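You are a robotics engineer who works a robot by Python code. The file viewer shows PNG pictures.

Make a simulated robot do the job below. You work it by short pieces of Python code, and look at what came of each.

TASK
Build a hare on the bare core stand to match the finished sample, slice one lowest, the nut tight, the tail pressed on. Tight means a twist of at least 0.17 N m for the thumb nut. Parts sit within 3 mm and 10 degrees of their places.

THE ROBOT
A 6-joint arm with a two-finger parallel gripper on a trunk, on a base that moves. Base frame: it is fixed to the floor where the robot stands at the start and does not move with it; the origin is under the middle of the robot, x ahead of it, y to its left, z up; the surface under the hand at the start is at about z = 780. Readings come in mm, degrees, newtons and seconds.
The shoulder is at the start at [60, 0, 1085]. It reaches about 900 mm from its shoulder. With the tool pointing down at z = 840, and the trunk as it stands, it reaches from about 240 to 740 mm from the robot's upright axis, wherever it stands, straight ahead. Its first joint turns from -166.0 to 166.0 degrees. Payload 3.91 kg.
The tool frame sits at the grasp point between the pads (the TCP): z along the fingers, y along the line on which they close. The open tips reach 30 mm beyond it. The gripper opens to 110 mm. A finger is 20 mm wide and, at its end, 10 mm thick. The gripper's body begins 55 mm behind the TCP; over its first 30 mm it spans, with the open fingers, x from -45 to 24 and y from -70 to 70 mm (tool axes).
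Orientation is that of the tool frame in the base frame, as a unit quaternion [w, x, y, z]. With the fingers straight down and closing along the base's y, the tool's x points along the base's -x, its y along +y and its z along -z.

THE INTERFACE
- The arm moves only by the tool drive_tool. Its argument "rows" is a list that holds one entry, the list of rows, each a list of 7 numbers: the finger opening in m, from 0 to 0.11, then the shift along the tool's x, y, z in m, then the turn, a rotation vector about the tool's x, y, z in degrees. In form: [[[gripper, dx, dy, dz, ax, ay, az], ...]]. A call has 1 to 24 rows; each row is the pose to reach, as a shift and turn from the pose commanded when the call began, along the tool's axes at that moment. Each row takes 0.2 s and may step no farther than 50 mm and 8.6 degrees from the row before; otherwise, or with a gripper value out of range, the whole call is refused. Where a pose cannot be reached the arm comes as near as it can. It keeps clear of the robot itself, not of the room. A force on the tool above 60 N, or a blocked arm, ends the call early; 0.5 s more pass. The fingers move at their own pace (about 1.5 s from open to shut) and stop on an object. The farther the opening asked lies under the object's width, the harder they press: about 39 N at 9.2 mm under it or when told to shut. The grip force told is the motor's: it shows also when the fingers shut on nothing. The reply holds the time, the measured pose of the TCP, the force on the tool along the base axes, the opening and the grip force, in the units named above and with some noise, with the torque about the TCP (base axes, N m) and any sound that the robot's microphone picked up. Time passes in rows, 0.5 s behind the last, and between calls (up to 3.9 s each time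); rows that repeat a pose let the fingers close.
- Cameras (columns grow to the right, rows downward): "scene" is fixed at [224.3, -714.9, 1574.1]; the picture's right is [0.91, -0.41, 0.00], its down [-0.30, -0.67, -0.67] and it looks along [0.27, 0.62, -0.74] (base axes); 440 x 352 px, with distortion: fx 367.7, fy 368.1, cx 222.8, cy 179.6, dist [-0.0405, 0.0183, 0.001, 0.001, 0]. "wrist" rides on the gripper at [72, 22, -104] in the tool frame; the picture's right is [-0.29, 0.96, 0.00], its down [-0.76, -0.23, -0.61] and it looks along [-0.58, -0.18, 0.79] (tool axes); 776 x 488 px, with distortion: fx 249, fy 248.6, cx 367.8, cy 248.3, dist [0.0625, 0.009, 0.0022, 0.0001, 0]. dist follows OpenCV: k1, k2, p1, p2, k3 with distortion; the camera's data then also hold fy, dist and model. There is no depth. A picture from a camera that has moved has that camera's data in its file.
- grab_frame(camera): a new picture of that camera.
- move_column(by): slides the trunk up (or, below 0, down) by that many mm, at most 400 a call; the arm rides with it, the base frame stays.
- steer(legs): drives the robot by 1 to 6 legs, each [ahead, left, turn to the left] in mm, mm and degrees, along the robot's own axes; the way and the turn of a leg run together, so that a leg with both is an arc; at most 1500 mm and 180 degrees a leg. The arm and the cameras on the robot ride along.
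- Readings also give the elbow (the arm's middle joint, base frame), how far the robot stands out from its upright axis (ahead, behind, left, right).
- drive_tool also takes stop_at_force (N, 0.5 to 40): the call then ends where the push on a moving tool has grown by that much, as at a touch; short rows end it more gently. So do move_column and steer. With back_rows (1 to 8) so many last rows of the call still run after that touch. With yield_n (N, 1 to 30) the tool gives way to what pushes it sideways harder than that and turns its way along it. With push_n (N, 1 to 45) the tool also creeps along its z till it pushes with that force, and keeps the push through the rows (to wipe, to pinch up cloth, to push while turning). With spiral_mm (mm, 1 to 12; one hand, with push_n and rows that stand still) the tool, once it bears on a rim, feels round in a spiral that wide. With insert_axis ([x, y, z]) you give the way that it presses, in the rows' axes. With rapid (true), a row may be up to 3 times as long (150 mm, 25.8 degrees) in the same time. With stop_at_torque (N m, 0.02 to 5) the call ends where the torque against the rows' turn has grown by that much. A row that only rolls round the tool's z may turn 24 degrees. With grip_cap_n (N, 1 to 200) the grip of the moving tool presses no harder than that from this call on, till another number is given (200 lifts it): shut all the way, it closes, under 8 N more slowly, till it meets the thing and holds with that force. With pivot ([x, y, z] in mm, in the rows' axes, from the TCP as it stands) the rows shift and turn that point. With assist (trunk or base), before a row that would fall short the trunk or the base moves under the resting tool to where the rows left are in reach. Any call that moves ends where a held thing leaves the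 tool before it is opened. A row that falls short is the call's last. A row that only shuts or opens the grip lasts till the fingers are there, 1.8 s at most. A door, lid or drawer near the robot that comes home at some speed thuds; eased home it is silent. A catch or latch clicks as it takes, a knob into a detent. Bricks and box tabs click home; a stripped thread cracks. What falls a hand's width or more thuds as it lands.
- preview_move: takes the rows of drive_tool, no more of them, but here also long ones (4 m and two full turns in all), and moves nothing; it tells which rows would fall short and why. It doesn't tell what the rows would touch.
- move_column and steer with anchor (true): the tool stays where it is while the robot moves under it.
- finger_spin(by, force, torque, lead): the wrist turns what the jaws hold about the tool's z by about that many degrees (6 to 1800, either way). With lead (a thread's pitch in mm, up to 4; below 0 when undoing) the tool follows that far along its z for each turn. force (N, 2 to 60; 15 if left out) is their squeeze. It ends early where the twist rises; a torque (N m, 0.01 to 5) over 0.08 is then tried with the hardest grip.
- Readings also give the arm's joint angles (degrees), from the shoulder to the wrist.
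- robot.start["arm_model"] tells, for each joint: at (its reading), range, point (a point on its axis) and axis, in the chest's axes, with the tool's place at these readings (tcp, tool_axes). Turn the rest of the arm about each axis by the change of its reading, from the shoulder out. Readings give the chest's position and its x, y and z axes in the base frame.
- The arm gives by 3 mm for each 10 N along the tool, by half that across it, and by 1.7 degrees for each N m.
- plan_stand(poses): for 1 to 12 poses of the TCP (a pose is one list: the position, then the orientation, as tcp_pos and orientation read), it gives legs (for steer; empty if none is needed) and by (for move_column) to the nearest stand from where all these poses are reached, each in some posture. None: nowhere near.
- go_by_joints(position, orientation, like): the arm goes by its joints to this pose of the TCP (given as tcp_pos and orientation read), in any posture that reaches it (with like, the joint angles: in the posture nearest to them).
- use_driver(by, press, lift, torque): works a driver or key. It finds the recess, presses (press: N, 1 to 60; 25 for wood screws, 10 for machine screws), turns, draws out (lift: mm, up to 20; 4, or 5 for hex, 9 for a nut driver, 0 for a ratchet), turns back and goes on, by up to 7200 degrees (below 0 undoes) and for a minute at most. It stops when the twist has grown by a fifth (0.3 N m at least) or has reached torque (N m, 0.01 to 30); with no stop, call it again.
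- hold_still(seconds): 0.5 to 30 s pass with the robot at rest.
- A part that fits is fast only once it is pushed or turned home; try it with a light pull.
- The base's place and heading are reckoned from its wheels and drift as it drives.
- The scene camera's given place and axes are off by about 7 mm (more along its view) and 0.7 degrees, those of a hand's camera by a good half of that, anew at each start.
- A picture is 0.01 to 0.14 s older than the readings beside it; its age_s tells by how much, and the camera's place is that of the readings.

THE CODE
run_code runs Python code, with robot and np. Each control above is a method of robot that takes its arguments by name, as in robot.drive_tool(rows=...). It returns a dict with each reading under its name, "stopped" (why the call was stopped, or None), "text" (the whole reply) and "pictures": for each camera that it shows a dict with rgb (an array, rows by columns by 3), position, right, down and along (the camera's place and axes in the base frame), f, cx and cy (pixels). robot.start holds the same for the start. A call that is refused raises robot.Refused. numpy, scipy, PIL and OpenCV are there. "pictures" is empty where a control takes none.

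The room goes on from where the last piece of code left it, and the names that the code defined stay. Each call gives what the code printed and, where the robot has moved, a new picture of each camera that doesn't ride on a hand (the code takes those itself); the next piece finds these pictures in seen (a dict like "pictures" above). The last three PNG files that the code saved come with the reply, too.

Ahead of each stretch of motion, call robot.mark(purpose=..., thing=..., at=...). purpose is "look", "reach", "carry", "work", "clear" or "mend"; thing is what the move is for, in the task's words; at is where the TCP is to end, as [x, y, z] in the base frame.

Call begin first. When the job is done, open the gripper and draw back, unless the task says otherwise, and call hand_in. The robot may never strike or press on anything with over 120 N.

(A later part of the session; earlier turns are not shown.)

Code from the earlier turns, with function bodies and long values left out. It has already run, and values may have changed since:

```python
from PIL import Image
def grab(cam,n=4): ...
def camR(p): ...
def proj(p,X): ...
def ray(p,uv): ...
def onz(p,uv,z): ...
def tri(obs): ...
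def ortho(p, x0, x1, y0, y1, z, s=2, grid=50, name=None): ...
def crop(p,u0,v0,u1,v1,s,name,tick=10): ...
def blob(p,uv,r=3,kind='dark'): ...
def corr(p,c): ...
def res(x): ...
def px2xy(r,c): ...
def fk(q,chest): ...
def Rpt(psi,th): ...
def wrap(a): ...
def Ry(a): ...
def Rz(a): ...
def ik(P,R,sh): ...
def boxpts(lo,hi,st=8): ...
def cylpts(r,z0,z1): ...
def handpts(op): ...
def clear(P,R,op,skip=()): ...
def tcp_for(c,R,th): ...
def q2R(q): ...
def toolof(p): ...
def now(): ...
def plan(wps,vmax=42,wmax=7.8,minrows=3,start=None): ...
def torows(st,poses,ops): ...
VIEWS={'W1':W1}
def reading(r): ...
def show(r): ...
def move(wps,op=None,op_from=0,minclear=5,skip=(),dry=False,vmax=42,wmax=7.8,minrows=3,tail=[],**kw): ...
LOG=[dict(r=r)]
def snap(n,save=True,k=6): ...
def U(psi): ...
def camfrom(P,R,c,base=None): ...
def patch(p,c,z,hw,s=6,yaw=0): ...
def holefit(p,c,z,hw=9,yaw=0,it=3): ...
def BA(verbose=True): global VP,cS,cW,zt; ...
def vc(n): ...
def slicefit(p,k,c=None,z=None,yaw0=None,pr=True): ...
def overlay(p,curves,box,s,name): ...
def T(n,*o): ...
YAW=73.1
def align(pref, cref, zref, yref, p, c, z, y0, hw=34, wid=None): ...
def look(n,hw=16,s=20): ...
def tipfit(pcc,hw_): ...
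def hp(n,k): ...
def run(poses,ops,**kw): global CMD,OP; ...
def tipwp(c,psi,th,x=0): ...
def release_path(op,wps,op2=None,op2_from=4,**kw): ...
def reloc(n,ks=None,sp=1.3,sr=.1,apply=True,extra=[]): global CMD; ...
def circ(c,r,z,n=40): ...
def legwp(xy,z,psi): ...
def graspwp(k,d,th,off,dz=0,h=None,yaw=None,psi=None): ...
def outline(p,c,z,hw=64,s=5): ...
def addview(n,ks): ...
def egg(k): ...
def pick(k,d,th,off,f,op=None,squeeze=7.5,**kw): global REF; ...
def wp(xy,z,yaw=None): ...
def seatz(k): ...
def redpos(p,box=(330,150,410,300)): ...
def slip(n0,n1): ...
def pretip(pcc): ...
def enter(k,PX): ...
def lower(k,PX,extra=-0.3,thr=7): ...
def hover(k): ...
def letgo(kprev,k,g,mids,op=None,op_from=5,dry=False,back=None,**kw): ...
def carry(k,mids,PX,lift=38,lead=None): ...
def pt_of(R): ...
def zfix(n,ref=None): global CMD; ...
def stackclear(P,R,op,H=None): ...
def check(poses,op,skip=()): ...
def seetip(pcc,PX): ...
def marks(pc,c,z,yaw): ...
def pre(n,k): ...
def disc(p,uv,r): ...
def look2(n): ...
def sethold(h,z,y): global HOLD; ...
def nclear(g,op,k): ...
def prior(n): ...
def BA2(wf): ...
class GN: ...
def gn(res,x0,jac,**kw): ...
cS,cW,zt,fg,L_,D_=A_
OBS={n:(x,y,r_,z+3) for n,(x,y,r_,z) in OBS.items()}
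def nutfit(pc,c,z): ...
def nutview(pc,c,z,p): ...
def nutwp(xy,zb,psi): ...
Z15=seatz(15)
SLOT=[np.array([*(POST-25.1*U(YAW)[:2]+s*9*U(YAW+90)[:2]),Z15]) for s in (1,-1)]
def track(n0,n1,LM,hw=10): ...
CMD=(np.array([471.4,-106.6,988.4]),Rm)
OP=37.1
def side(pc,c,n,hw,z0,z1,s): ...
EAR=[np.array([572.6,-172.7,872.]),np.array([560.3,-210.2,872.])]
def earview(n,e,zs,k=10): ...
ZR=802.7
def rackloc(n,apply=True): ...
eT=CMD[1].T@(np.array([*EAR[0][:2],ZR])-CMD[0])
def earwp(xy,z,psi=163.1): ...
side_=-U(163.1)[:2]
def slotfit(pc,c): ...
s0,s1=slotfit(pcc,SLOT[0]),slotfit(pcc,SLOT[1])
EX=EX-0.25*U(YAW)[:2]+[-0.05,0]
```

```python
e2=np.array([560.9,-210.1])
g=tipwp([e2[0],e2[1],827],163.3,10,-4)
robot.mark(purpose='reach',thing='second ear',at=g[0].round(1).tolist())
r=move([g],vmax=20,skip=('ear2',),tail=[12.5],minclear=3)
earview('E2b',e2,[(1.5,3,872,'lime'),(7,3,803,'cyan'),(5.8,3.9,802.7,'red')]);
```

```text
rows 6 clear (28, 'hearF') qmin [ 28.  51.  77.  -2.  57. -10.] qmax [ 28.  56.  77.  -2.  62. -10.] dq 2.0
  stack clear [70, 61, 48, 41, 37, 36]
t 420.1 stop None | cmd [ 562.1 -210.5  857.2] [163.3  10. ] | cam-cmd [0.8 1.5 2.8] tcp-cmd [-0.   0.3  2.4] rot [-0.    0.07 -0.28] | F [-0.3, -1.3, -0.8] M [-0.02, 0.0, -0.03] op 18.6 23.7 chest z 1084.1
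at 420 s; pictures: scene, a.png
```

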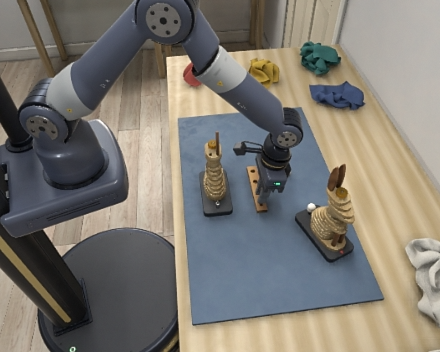

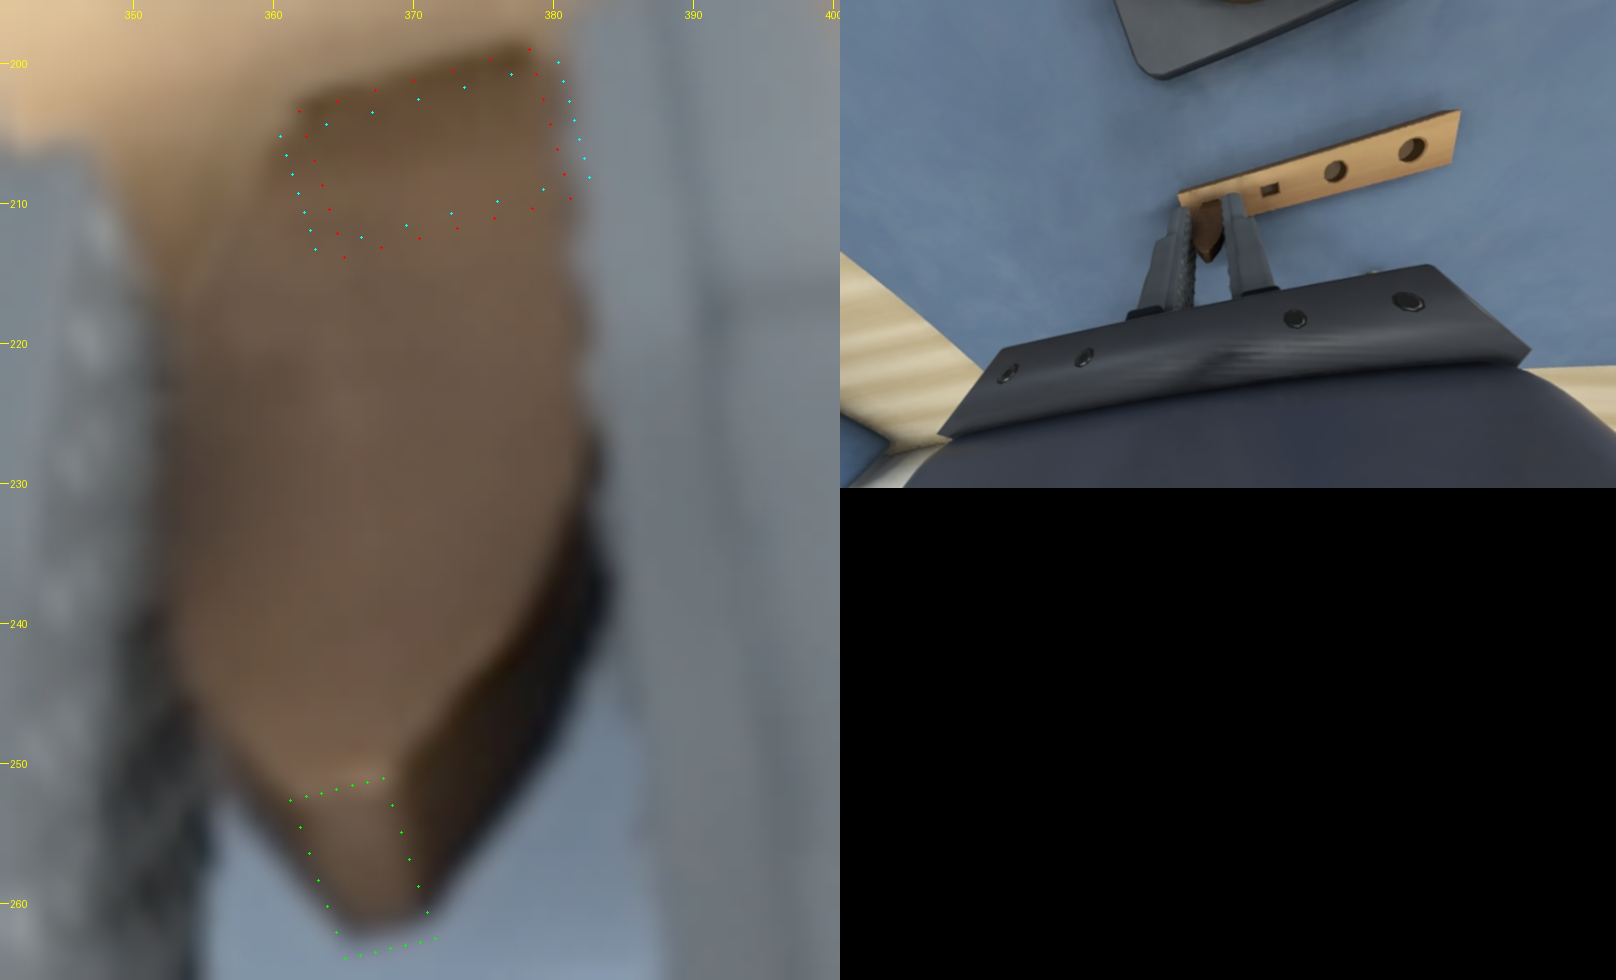

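```python
for L in LOG[-8:]:
    print(L['r']['chest position'],L['r']['ft_force'],L['r']['joint angles'] if 'joint angles' in L['r'] else '')
for n in ['E1b','E2a','E2b']:
    try: print(n, rackloc(n,False))
    except Exception as e: print(n,e)
print(now()[0])
```

```text
[87.4, 20.7, 1084.1] [0.1, 0.3, 0.1] [23.8, 52.4, 0.0, 73.0, -1.6, 69.7, -6.0]
[87.5, 20.7, 1084.1] [-1.0, 0.5, 0.0] [23.7, 58.5, 0.0, 73.3, -1.7, 63.3, -5.7]
[87.0, 20.9, 1084.1] [-0.2, 0.3, -0.3] [24.2, 29.7, 0.0, 89.5, -1.7, 75.9, -6.6]
[87.0, 20.9, 1084.1] [0.2, 0.1, 0.4] [24.4, 28.4, 0.0, 92.7, -1.8, 74.0, -6.6]
[87.0, 21.0, 1084.2] [0.5, 1.1, 3.8] [24.5, 29.5, 0.0, 93.4, -1.7, 72.1, -6.7]
[87.0, 20.9, 1084.1] [-0.8, -0.3, 0.2] [24.4, 29.6, 0.0, 93.2, -1.9, 72.4, -6.6]
[87.3, 20.6, 1084.1] [0.9, -0.8, -0.3] [28.3, 49.7, 0.0, 77.2, -2.1, 62.8, -10.1]
[87.4, 20.5, 1084.1] [-0.3, -1.3, -0.8] [28.3, 56.1, 0.0, 77.2, -2.3, 56.5, -9.7]
[0.1  0.29] 13.3
[-0.07  0.48] 12.9
reloc [] [ 0.08 -0.32 -0.43 -0.   -0.   -0.03] res 0.7
E1b {'position': array([ 542.42657581, -141.49978147,  969.54305517]), 'right': array([ 0.54127083,  0.83790195, -0.07032932]), 'down': array([ 0.78602883, -0.47450333,  0.3962389 ]), 'along': array([ 0.29863785, -0.26975343, -0.9154499 ]), 'f': 249.0, 'cx': 367.8, 'cy': 248.3, 'fy': 248.6, 'dist': array([0.0625, 0.009 , 0.0022, 0.0001, 0.    ]), 'model': 'radial', 'age_s': 0.038, 'rgb': array([[[107, 128, 152],
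        [107, 128, 151],
        [107, 128, 151],
        ...,
        [111, 132, 154],
        [111, 133, 154],
        [111, 133, 154]],

       [[108, 128, 151],
        [108, 128, 152],
        [107, 128, 151],
        ...,
        [111, 133, 154],
        [112, 133, 154],
        [111, 134, 154]],

       [[108, 128, 152],
        [108, 128, 151],
        [107, 128, 151],
        ...,
        [111, 133, 154],
        [111, 133, 154],
        [111, 134, 154]],

       ...,

       [[ 72,  68,  55],
        [ 72,  67,  55],
        [ 70,  64,  53],
        ...,
        [ 66,  71,  82],
        [ 66,  72,  82],
        [ 66,  71,  82]],

       [[ 68,  64,  53],
        [ 66,  62,  51],
        [ 64,  60,  50],
        ...,
        [ 66,  71,  81],
        [ 66,  71,  82],
        [ 66,  71,  82]],

       [[ 56,  53,  44],
        [ 55,  52,  43],
        [ 54,  51,  42],
        ...,
        [ 66,  72,  82],
        [ 66,  71,  82],
        [ 66,  71,  83]]], shape=(488, 776, 3), dtype=uint8), 'cmd': (array([ 577.98671014, -173.17609337,  856.49541288]), array([[-0.92518548,  0.28736052, -0.2479027 ],
       [ 0.27756895,  0.95782249,  0.07437438],
       [ 0.25881905,  0.        , -0.96592583]])), 'op': 18.7, 'tcp': array([ 578.8, -173. ,  856.8])}
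[-1.12 -0.38] 13.0
[-1.08 -0.35] 12.7
reloc [] [ 1.01  0.32  0.12  0.   -0.01 -0.01] res 0.2
E2a {'position': array([ 518.23661639, -175.07712371, 1023.62144206]), 'right': array([ 0.545859  ,  0.83662788, -0.04573566]), 'down': array([ 0.74978286, -0.46337538,  0.47234407]), 'along': array([ 0.37398344, -0.29212507, -0.88022686]), 'f': 249.0, 'cx': 367.8, 'cy': 248.3, 'fy': 248.6, 'dist': array([0.0625, 0.009 , 0.0022, 0.0001, 0.    ]), 'model': 'radial', 'age_s': 0.021, 'rgb': array([[[106, 127, 150],
        [106, 126, 150],
        [106, 126, 150],
        ...,
        [113, 134, 155],
        [113, 133, 155],
        [112, 133, 155]],

       [[106, 127, 150],
        [106, 126, 150],
        [106, 127, 150],
        ...,
        [113, 133, 155],
        [113, 133, 155],
        [112, 133, 155]],

       [[106, 127, 150],
        [106, 126, 150],
        [106, 127, 151],
        ...,
        [112, 133, 155],
        [112, 133, 155],
        [112, 132, 155]],

       ...,

       [[150, 150, 142],
        [149, 149, 141],
        [148, 149, 141],
        ...,
        [ 58,  62,  72],
        [ 58,  63,  72],
        [ 58,  63,  72]],

       [[150, 151, 142],
        [150, 151, 142],
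        [151, 152, 143],
        ...,
        [ 58,  62,  72],
        [ 58,  63,  73],
        [ 58,  63,  73]],

       [[152, 152, 144],
        [151, 152, 143],
        [151, 152, 143],
        ...,
        [ 58,  62,  72],
        [ 58,  63,  73],
        [ 57,  62,  72]]], shape=(488, 776, 3), dtype=uint8), 'cmd': (array([ 562.21663985, -210.16500945,  914.2388253 ]), array([[-0.94327102,  0.28736052, -0.16632413],
       [ 0.28299487,  0.95782249,  0.04989963],
       [ 0.17364818,  0.        , -0.98480775]])), 'op': 27.4, 'tcp': array([ 562.3, -208.7,  914.6])}
[-1.16 -0.37] 12.8
[-1.14 -0.47] 12.7
reloc [] [ 0.94  0.25  0.42  0.   -0.01 -0.  ] res 0.2
E2b {'position': array([ 518.07886267, -175.44952836,  966.93331155]), 'right': array([ 0.54574899,  0.8366973 , -0.0457785 ]), 'down': array([ 0.74988642, -0.4632859 ,  0.47226743]), 'along': array([ 0.37393635, -0.29206815, -0.88026576]), 'f': 249.0, 'cx': 367.8, 'cy': 248.3, 'fy': 248.6, 'dist': array([0.0625, 0.009 , 0.0022, 0.0001, 0.    ]), 'model': 'radial', 'age_s': 0.051, 'rgb': array([[[101, 124, 146],
        [101, 124, 146],
        [101, 123, 146],
        ...,
        [102, 123, 144],
        [102, 124, 144],
        [104, 124, 144]],

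       [[102, 124, 147],
        [102, 124, 146],
        [102, 124, 146],
        ...,
        [102, 123, 143],
        [102, 123, 144],
        [103, 124, 144]],

       [[102, 124, 147],
        [102, 124, 146],
        [102, 124, 146],
        ...,
        [102, 123, 144],
        [102, 123, 144],
        [103, 124, 144]],

       ...,

       [[ 66,  88, 115],
        [ 64,  86, 112],
        [ 63,  83, 109],
        ...,
        [ 58,  63,  73],
        [ 58,  63,  73],
        [ 58,  63,  72]],

       [[ 66,  87, 113],
        [ 64,  84, 110],
        [ 61,  80, 105],
        ...,
        [ 57,  62,  72],
        [ 58,  63,  72],
        [ 58,  63,  72]],

       [[ 65,  86, 112],
        [ 62,  82, 108],
        [ 59,  78, 101],
        ...,
        [ 58,  62,  72],
        [ 58,  62,  72],
        [ 58,  63,  73]]], shape=(488, 776, 3), dtype=uint8), 'cmd': (array([ 562.11663985, -210.46500945,  857.2388253 ]), array([[-0.94327102,  0.28736052, -0.16632413],
       [ 0.28299487,  0.95782249,  0.04989963],
       [ 0.17364818,  0.        , -0.98480775]])), 'op': 18.6, 'tcp': array([ 562.1, -210.2,  859.6])}
[ 562.90750764 -208.94188308  860.06298713]
at 420 s; pictures: none, as the robot has not moved
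```

```python
ETH=10
eT=CMD[1].T@(np.array([e2[0]-0.3,e2[1],ZR])-CMD[0]); print(eT)
OBS.pop('ear2',None)
s0=np.array([455.5,-128.65]); fr=U(YAW)[:2]; lf=U(YAW+90)[:2]
wp=[earwp(e2-[0.3,0],ZR+24,163.3),earwp([520,-215],Z15-40),earwp(s0-62*fr+8*lf,Z15+16),earwp(s0-20*fr+5*lf,Z15+18)]
for w in wp: print(w[0].round(1),clear(w[0],Rpt(w[1],w[2]),19),stackclear(w[0],Rpt(w[1],w[2]),19))
for d in [0,-10,-20]:
  for z in [12,0]:
    w=earwp(s0+d*fr,Z15+z); print(d,z,clear(w[0],Rpt(w[1],w[2]),19),clear(w[0],Rpt(w[1],w[2]),28),stackclear(w[0],Rpt(w[1],w[2]),19))
move(wp,dry=True)
st,poses=plan(wp,42,7.8,3,start=CMD)
for P,R in poses:
    b=P+R@eT; H=np.array([b+[0,0,dz]+a*U(YAW) for dz in (-8,0,20) for a in (-8,8)])
    print(b.round(0),round(stackclear(P,R,19,H)))
```

```text
[-7.93666941 -0.08620816 53.98072564]
[ 562.1 -210.5  881.2] (28, 'hearF') 48.01070021383788
[ 521.5 -215.4  970.5] (50, 'hearF') 55.33863631404426
[ 431.3 -186.  1026.5] (35, 'hearF') 45.625535548398325
[ 446.4 -146.7 1028.5] (6, 'hearF') 41.25811093399841
0 12 (5, 'hearF') (9, 'hearF') 35.25811093399841
0 0 (4, 'hearF') (8, 'post') 23.25811093399841
-10 12 (0, 'hearF') (1, 'hearF') 35.25811093399841
-10 0 (-2, 'hearF') (0, 'hearF') 23.25811093399841
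-20 12 (0, 'hearF') (0, 'hearF') 35.25811093399841
-20 0 (-2, 'hearF') (-2, 'hearF') 23.25811093399841
rows 10 clear (6, 'hearF') qmin [ 28.  22.  77.  -3.  58. -16.] qmax [ 35.  55. 100.  -2.  68. -10.] dq 6.0
  stack clear [41, 56, 68, 61, 45, 38, 45, 42, 41, 41]
[ 561. -210.  813.] 84
[ 560. -210.  839.] 84
[ 548. -212.  874.] 81
[ 528. -215.  906.] 78
[ 501. -213.  932.] 63
[ 469. -207.  951.] 48
[ 438. -195.  967.] 42
[ 434. -169.  973.] 26
[ 442. -152.  974.] 14
[ 445. -146.  974.] 11
at 420 s; pictures: none, as the robot has not moved
```

```python
wp=[earwp(e2-[0.3,0],ZR+24,163.3),earwp([522,-212],Z15-42),earwp(s0-66*fr+0*lf,Z15+14),earwp(s0-34*fr+11*lf,Z15+16)]
robot.mark(purpose='carry',thing='second ear',at=earwp(s0,Z15)[0].round(1).tolist())
r=move(wp,minclear=5)
p=snap('E2c',False,10);pcc=camfrom(*CMD,cW,p)
EX2=slotfit(pcc,s0)
earview('E2c',EX2,[(5.35,3.35,Z15,'lime')]);
```

```text
rows 9 clear (15, 'hearF') qmin [ 28.  22.  77.  -3.  58. -16.] qmax [ 34.  55. 101.  -2.  68. -10.] dq 6.0
  stack clear [41, 58, 68, 55, 39, 41, 43, 40, 39]
t 423.1 stop None | cmd [ 436.6 -158.4 1026.5] [163.1  10. ] | cam-cmd [1.6 1.4 1. ] tcp-cmd [-0.2 -1.4 -0.9] rot [ 0.12  0.07 -0.1 ] | F [-0.1, 0.7, -0.1] M [0.01, 0.0, 0.0] op 18.6 23.5 chest z 1084.1
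slot [ 455.28 -127.93] size 10.83 x 6.58
at 423 s; pictures: scene, a.png
```

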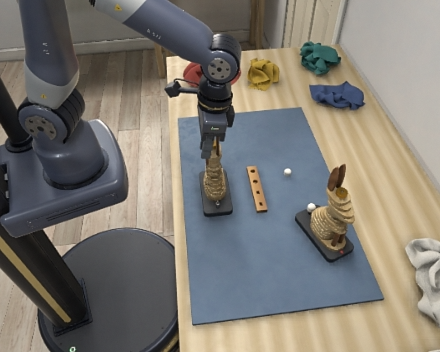

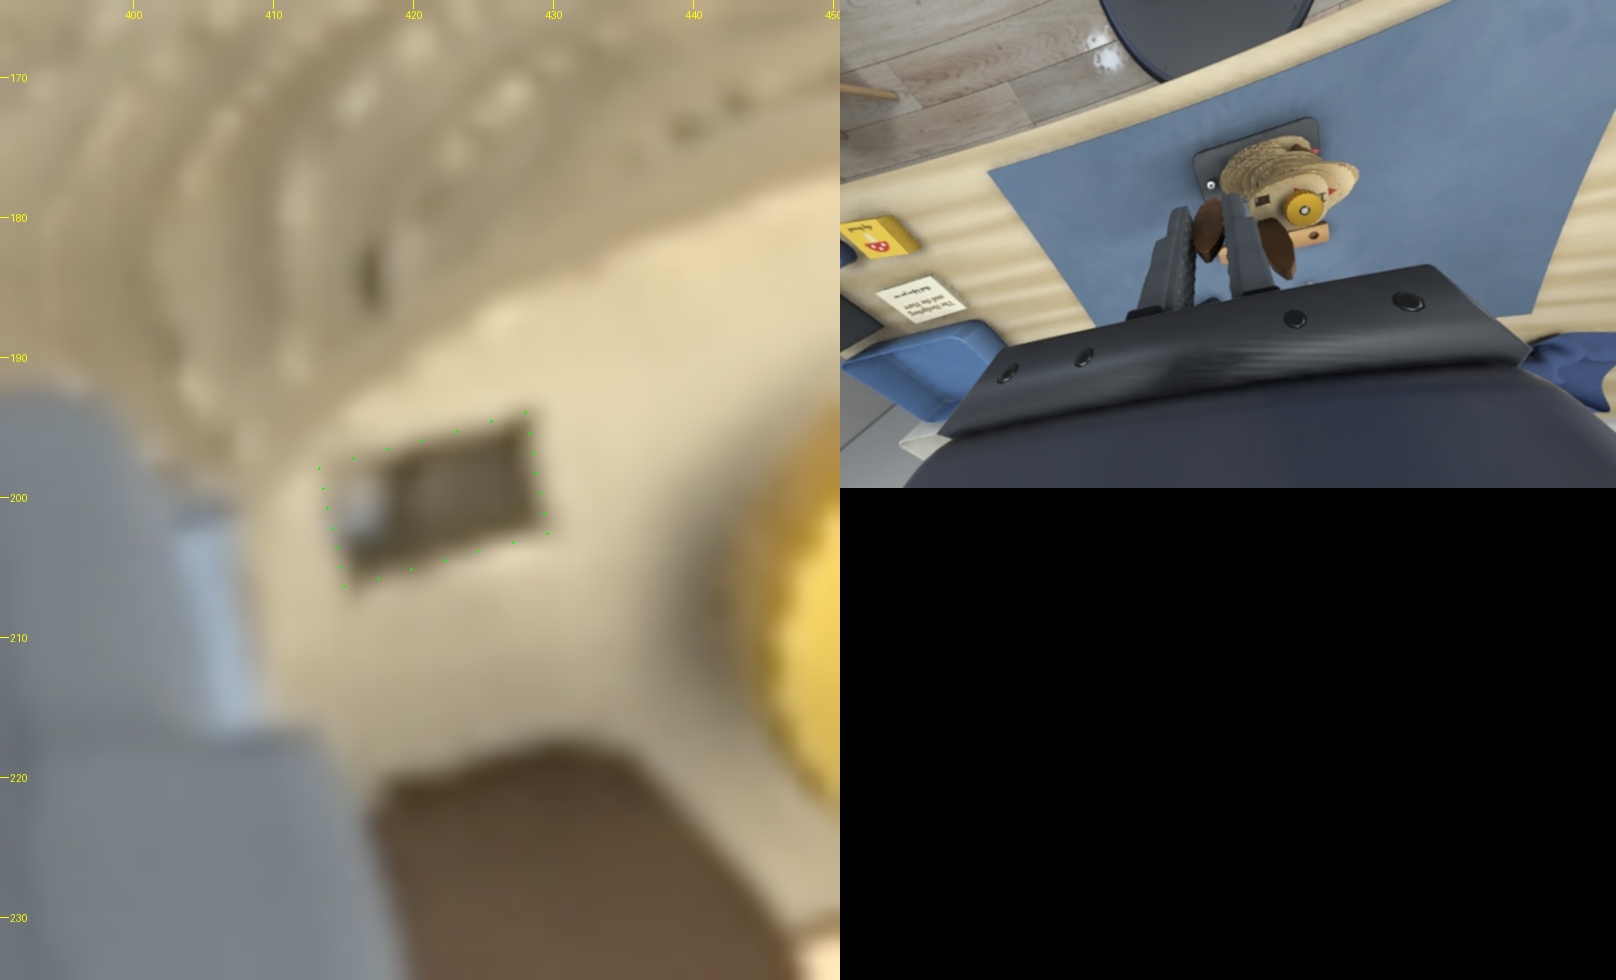

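```python
def earcmp(n,eTn,name):
    p=VIEWS[n];P,R=p['cmd'];pcc=camfrom(P,R,cW,p);b=P+R@eTn
    def rect(c,a,b_,z): 
        f_,l=U(YAW),U(YAW+90);c=np.array([c[0],c[1],z]);t=np.linspace(-1,1,7)[:,None]
        return np.concatenate([c+a*f_*t+b_*l,c+a*f_*t-b_*l,c+b_*l*t+a*f_,c+b_*l*t-a*f_])
    q=dict(pcc);q['rgb']=(255*np.clip(p['rgb']/200.,0,1)**.7).astype(np.uint8)
    I=overlay(q,[(rect(b,5,3,b[2]-7),'red'),(rect(b,1.5,3,b[2]+69.3),'lime')],(345,190,400,270),12,None);return I
A=earcmp('E2c',eT,'');B=earcmp('E1c',np.array([-8.289,0,53.472]),'');C=earcmp('E1d',np.array([-8.289,0,53.472]),'')
J=Image.new('RGB',(660*3,960));[J.paste(I,(660*i,0)) for i,I in enumerate((A,B,C))];J.save('a.png')
```

```text
at 423 s; pictures: a.png
```

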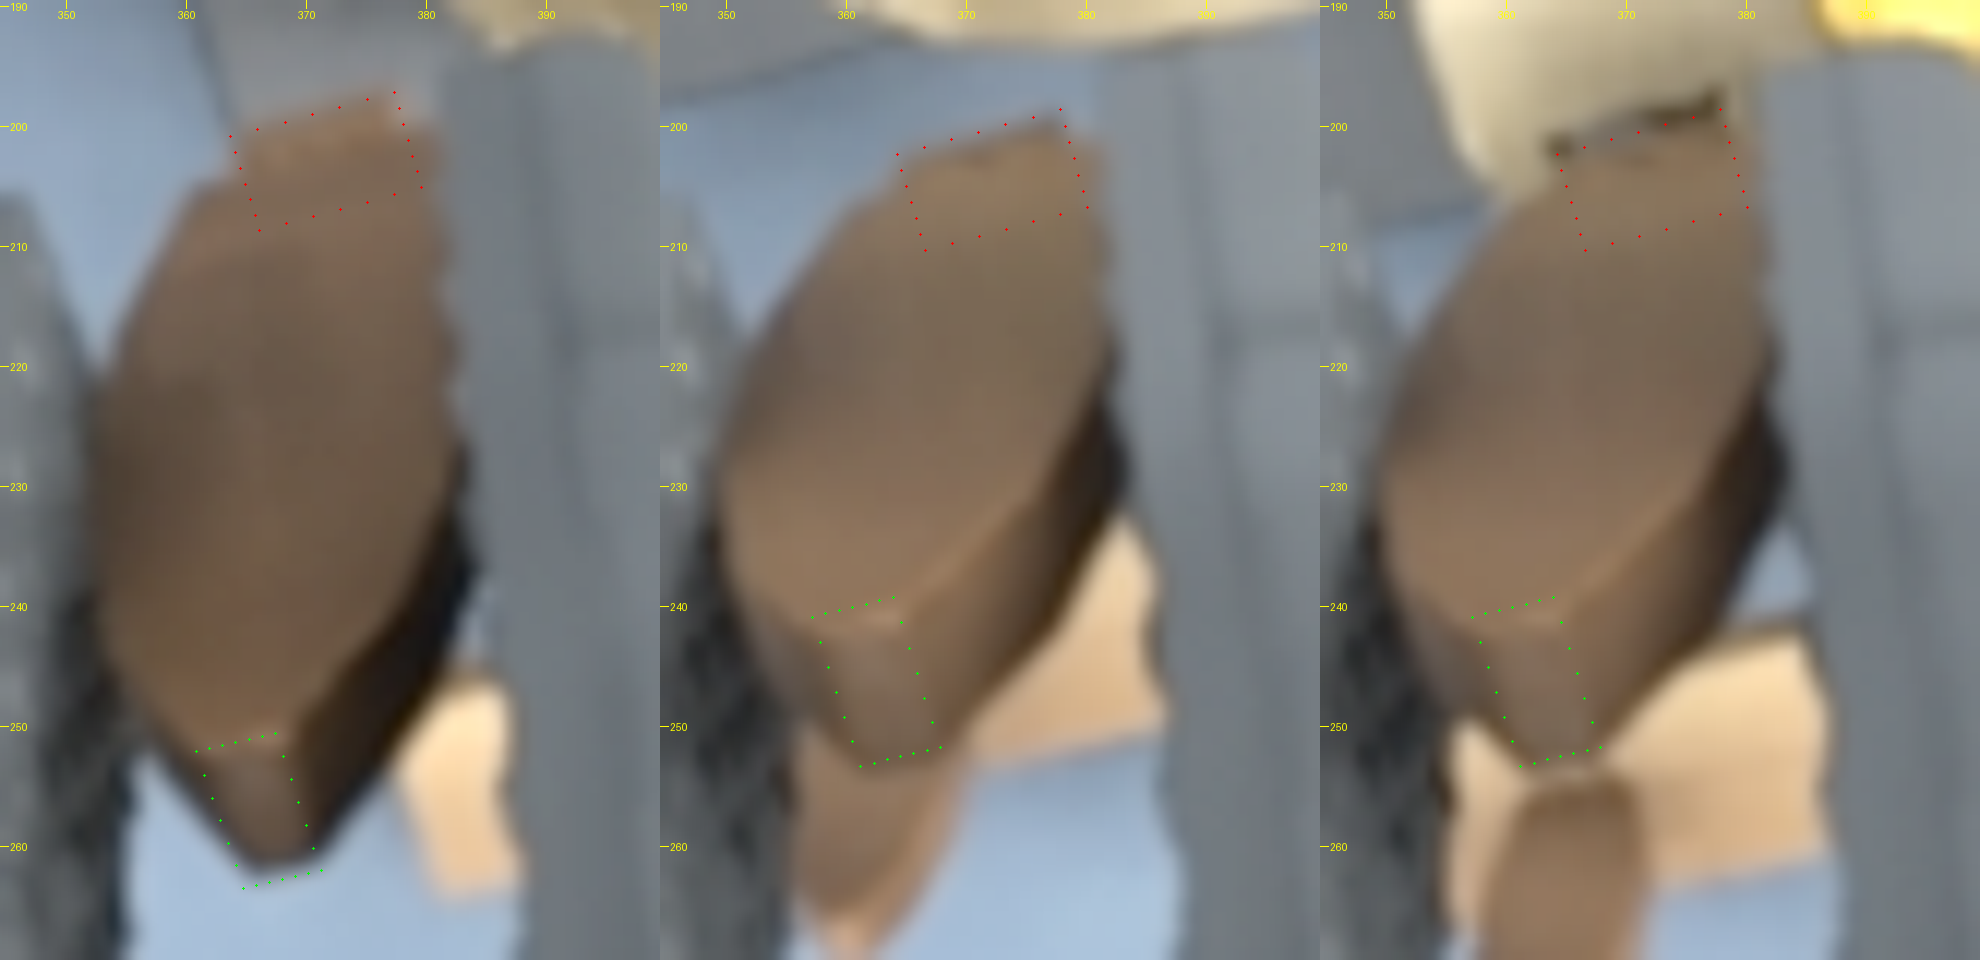

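```python
EX=EX2.copy()
r=move([earwp(EX-3*fr+9*lf,Z15+15),earwp(EX,Z15+12)],vmax=14,minclear=3)
earview('E2d',EX,[(5,3,Z15+5,'red'),(5.35,3.35,Z15,'lime')]);
```

```text
rows 6 clear (5, 'hearF') qmin [ 25.  21. 100.  -2.  67. -12.] qmax [ 30.  23. 102.  -1.  67.  -7.] dq 2.0
  stack clear [39, 39, 39, 38, 36, 35]
t 424.7 stop None | cmd [ 456.8 -128.3 1022.5] [163.1  10. ] | cam-cmd [0.2 1.8 1.3] tcp-cmd [ 0.  -0.1  0.9] rot [ 0.06  0.07 -0.11] | F [0.5, 0.8, -1.0] M [0.03, 0.0, 0.01] op 18.6 22.7 chest z 1084.1
at 425 s; pictures: scene, a.png
```

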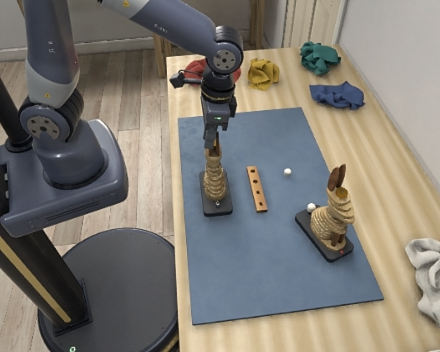

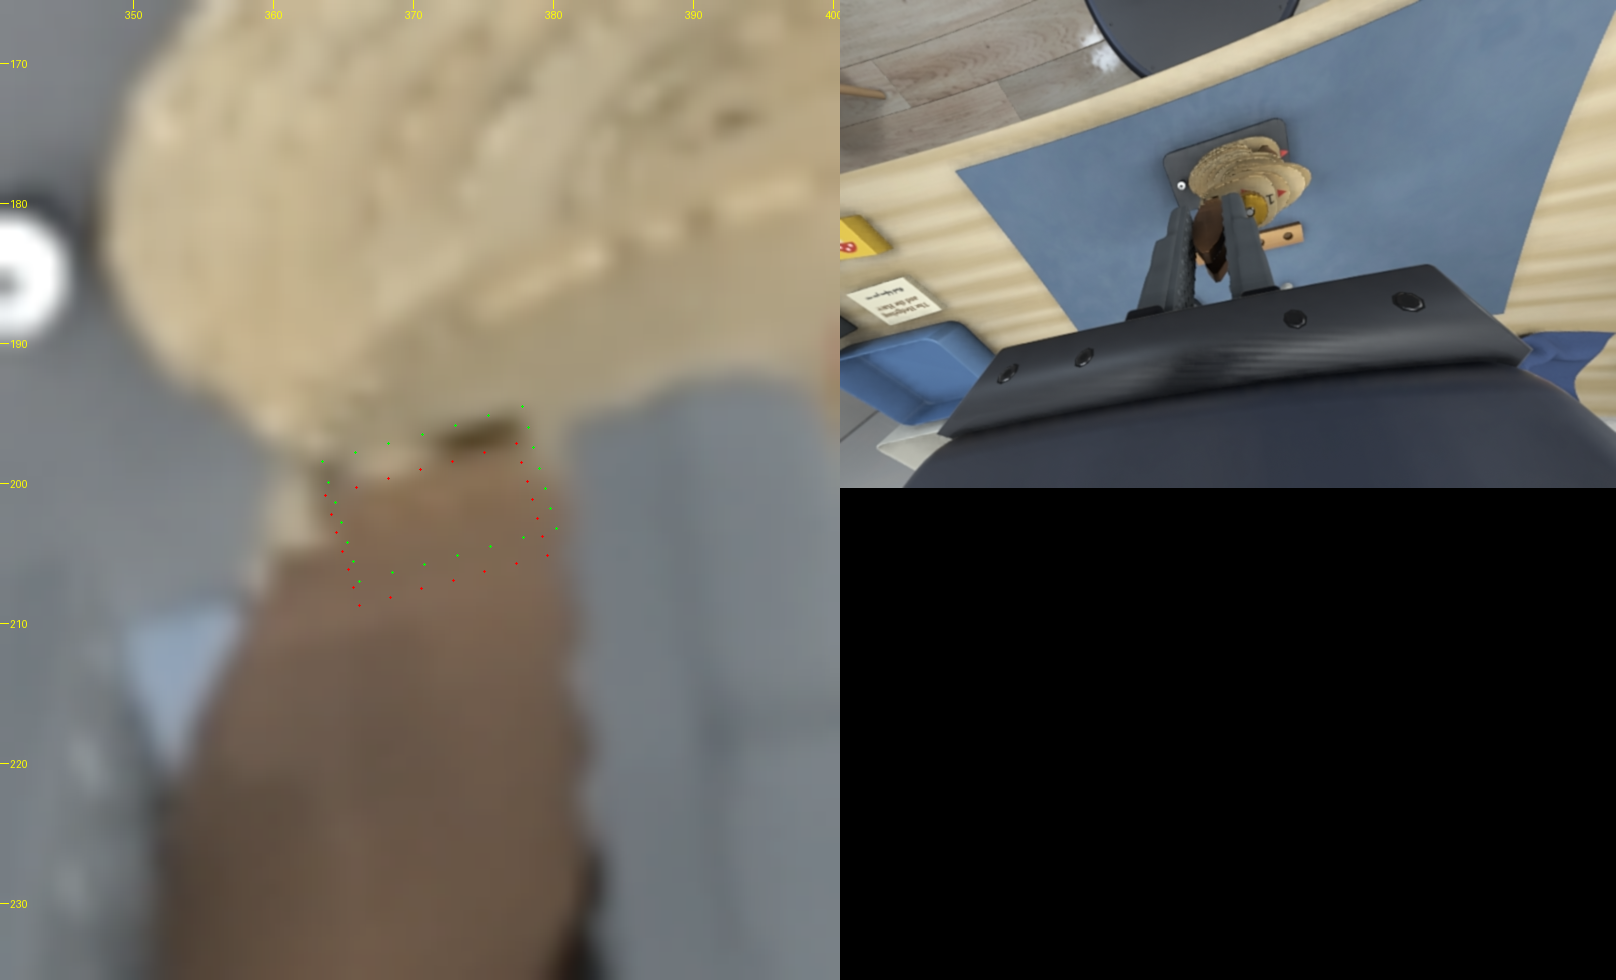

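```python
EX=EX-0.1*fr-0.1*lf
r=move([earwp(EX,Z15+10.5),earwp(EX,Z15-1.2)],vmax=2.2,stop_at_force=7,minclear=3,minrows=1)
earview('E2e',EX,[(7,3,Z15,'red'),(1.5,3,Z15+69.3,'lime')]);
```

```text
rows 9 clear (4, 'hearF') qmin [ 25.  23. 100.  -1.  65.  -7.] qmax [ 25.  24. 101.  -1.  67.  -7.] dq 0.0
  stack clear [35, 33, 31, 29, 27, 25, 23, 22, 22]
t 427.1 stop stopped in row 9: the force on the tool changed by as much as was asked; the commanded pose now lies on the row's line, as far along as the tool got | cmd [ 456.9 -128.4 1012.9] [163.1  10. ] | cam-cmd [ 0.8 -0.1  0.7] tcp-cmd [-0.1 -0.8 -0.4] rot [-0.    0.1  -0.12] | F [-0.8, -0.6, 0.1] M [-0.03, 0.04, -0.01] op 18.6 23.5 chest z 1084.1
   > stopped in row 9: the force on the tool changed by as much as was asked; the commanded pose now lies on the row's line, as far along as the tool got
at 427 s; pictures: scene, a.png
```

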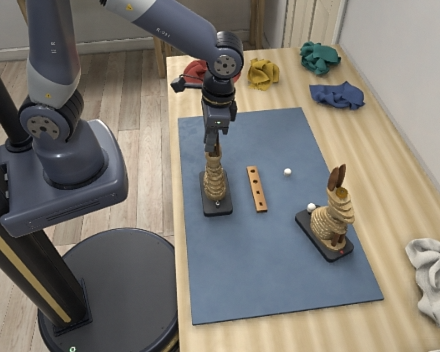

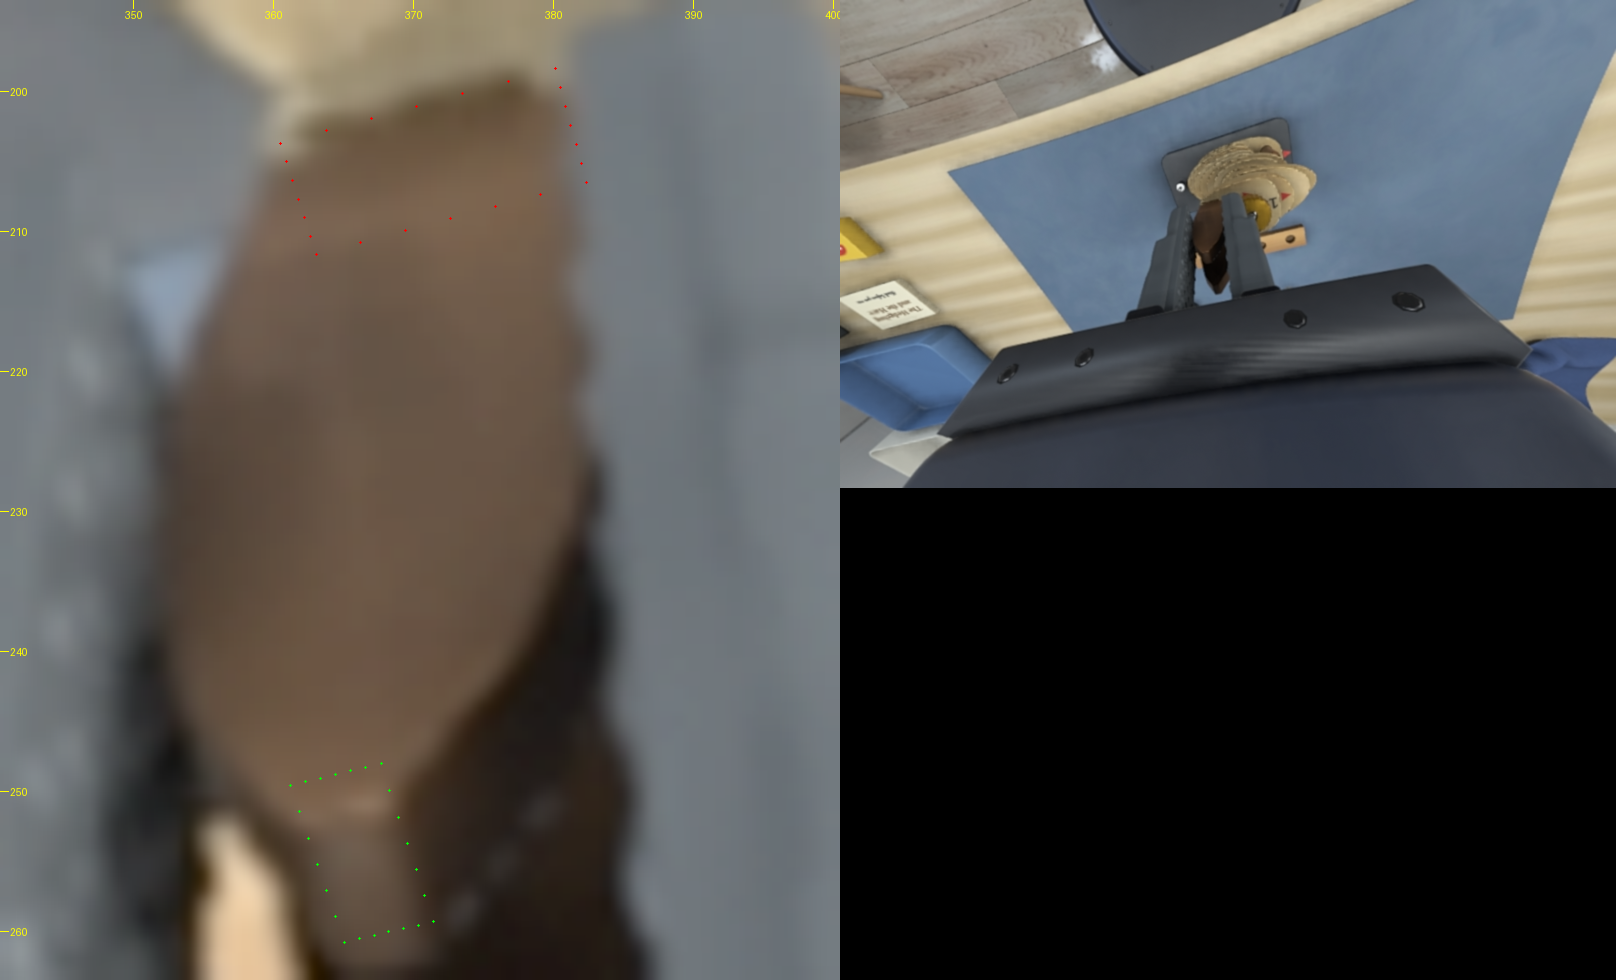

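```python
w=earwp(EX,Z15+0.4)
r=move([w],vmax=2.2,minclear=3,minrows=2)
earview('E2f',EX,[(7,3,Z15,'red'),(1.5,3,Z15+69.3,'lime')]);
if 1<r['ft_force'][2]<8:
    robot.mark(purpose='clear',thing='second ear',at=CMD[0].round(1).tolist())
    r=run([CMD],[28])
    snap('E2g',False,10)
    A=Image.open('a.png').crop((0,0,840,980)); earview('E2g',EX,[(7,3,Z15,'red'),(1.5,3,Z15+69.3,'lime')]); B=Image.open('a.png')
    J=Image.new('RGB',(840+B.width,980));J.paste(A,(0,0));J.paste(B,(840,0));J.save('a.png')
```

```text
rows 3 clear (4, 'hearF') qmin [ 25.  24. 101.  -1.  65.  -7.] qmax [ 25.  24. 101.  -1.  65.  -7.] dq 0.0
  stack clear [25, 24, 24]
t 427.9 stop None | cmd [ 456.9 -128.4 1010.9] [163.1  10. ] | cam-cmd [1.  0.3 2. ] tcp-cmd [-0.3 -0.7  1.6] rot [-0.06 -0.08 -0.03] | F [0.2, -1.0, 7.2] M [-0.06, -0.02, 0.01] op 18.6 23.3 chest z 1084.2
t 428.9 stop None | cmd [ 456.9 -128.4 1010.9] [163.1  10. ] | cam-cmd [3.2 0.4 3.6] tcp-cmd [ 0.4 -0.6  1.3] rot [-0.12  0.21  0.01] | F [0.0, -0.2, -0.1] M [0.01, 0.01, 0.0] op 27.6 0.1 chest z 1084.1
   > mean force: [-0.05, -0.12, -0.03]
at 429 s; pictures: scene
```

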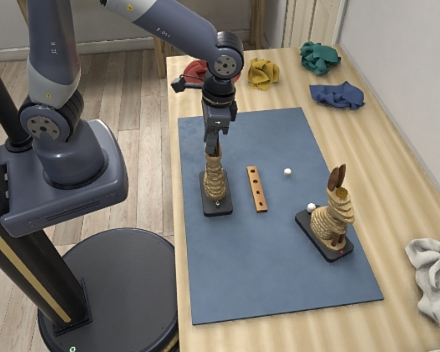

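```python
def gam(p): return (255*np.clip(p['rgb']/200.,0,1)**.7).astype(np.uint8)
ims=[]
for n in ['E2e','E2f','E2g','E1e']:
    ims.append(Image.fromarray(gam(VIEWS[n])).crop((340,185,400,305)).resize((480,960),Image.BICUBIC))
J=Image.new('RGB',(1920,960));[J.paste(I,(480*i,0)) for i,I in enumerate(ims)];J.save('b.png')
ps=grab('scene',16)
Image.fromarray(ps['rgb']).crop((190,110,245,220)).resize((550,1100),Image.BICUBIC).save('c.png')
```

```text
at 429 s; pictures: b.png, c.png
```

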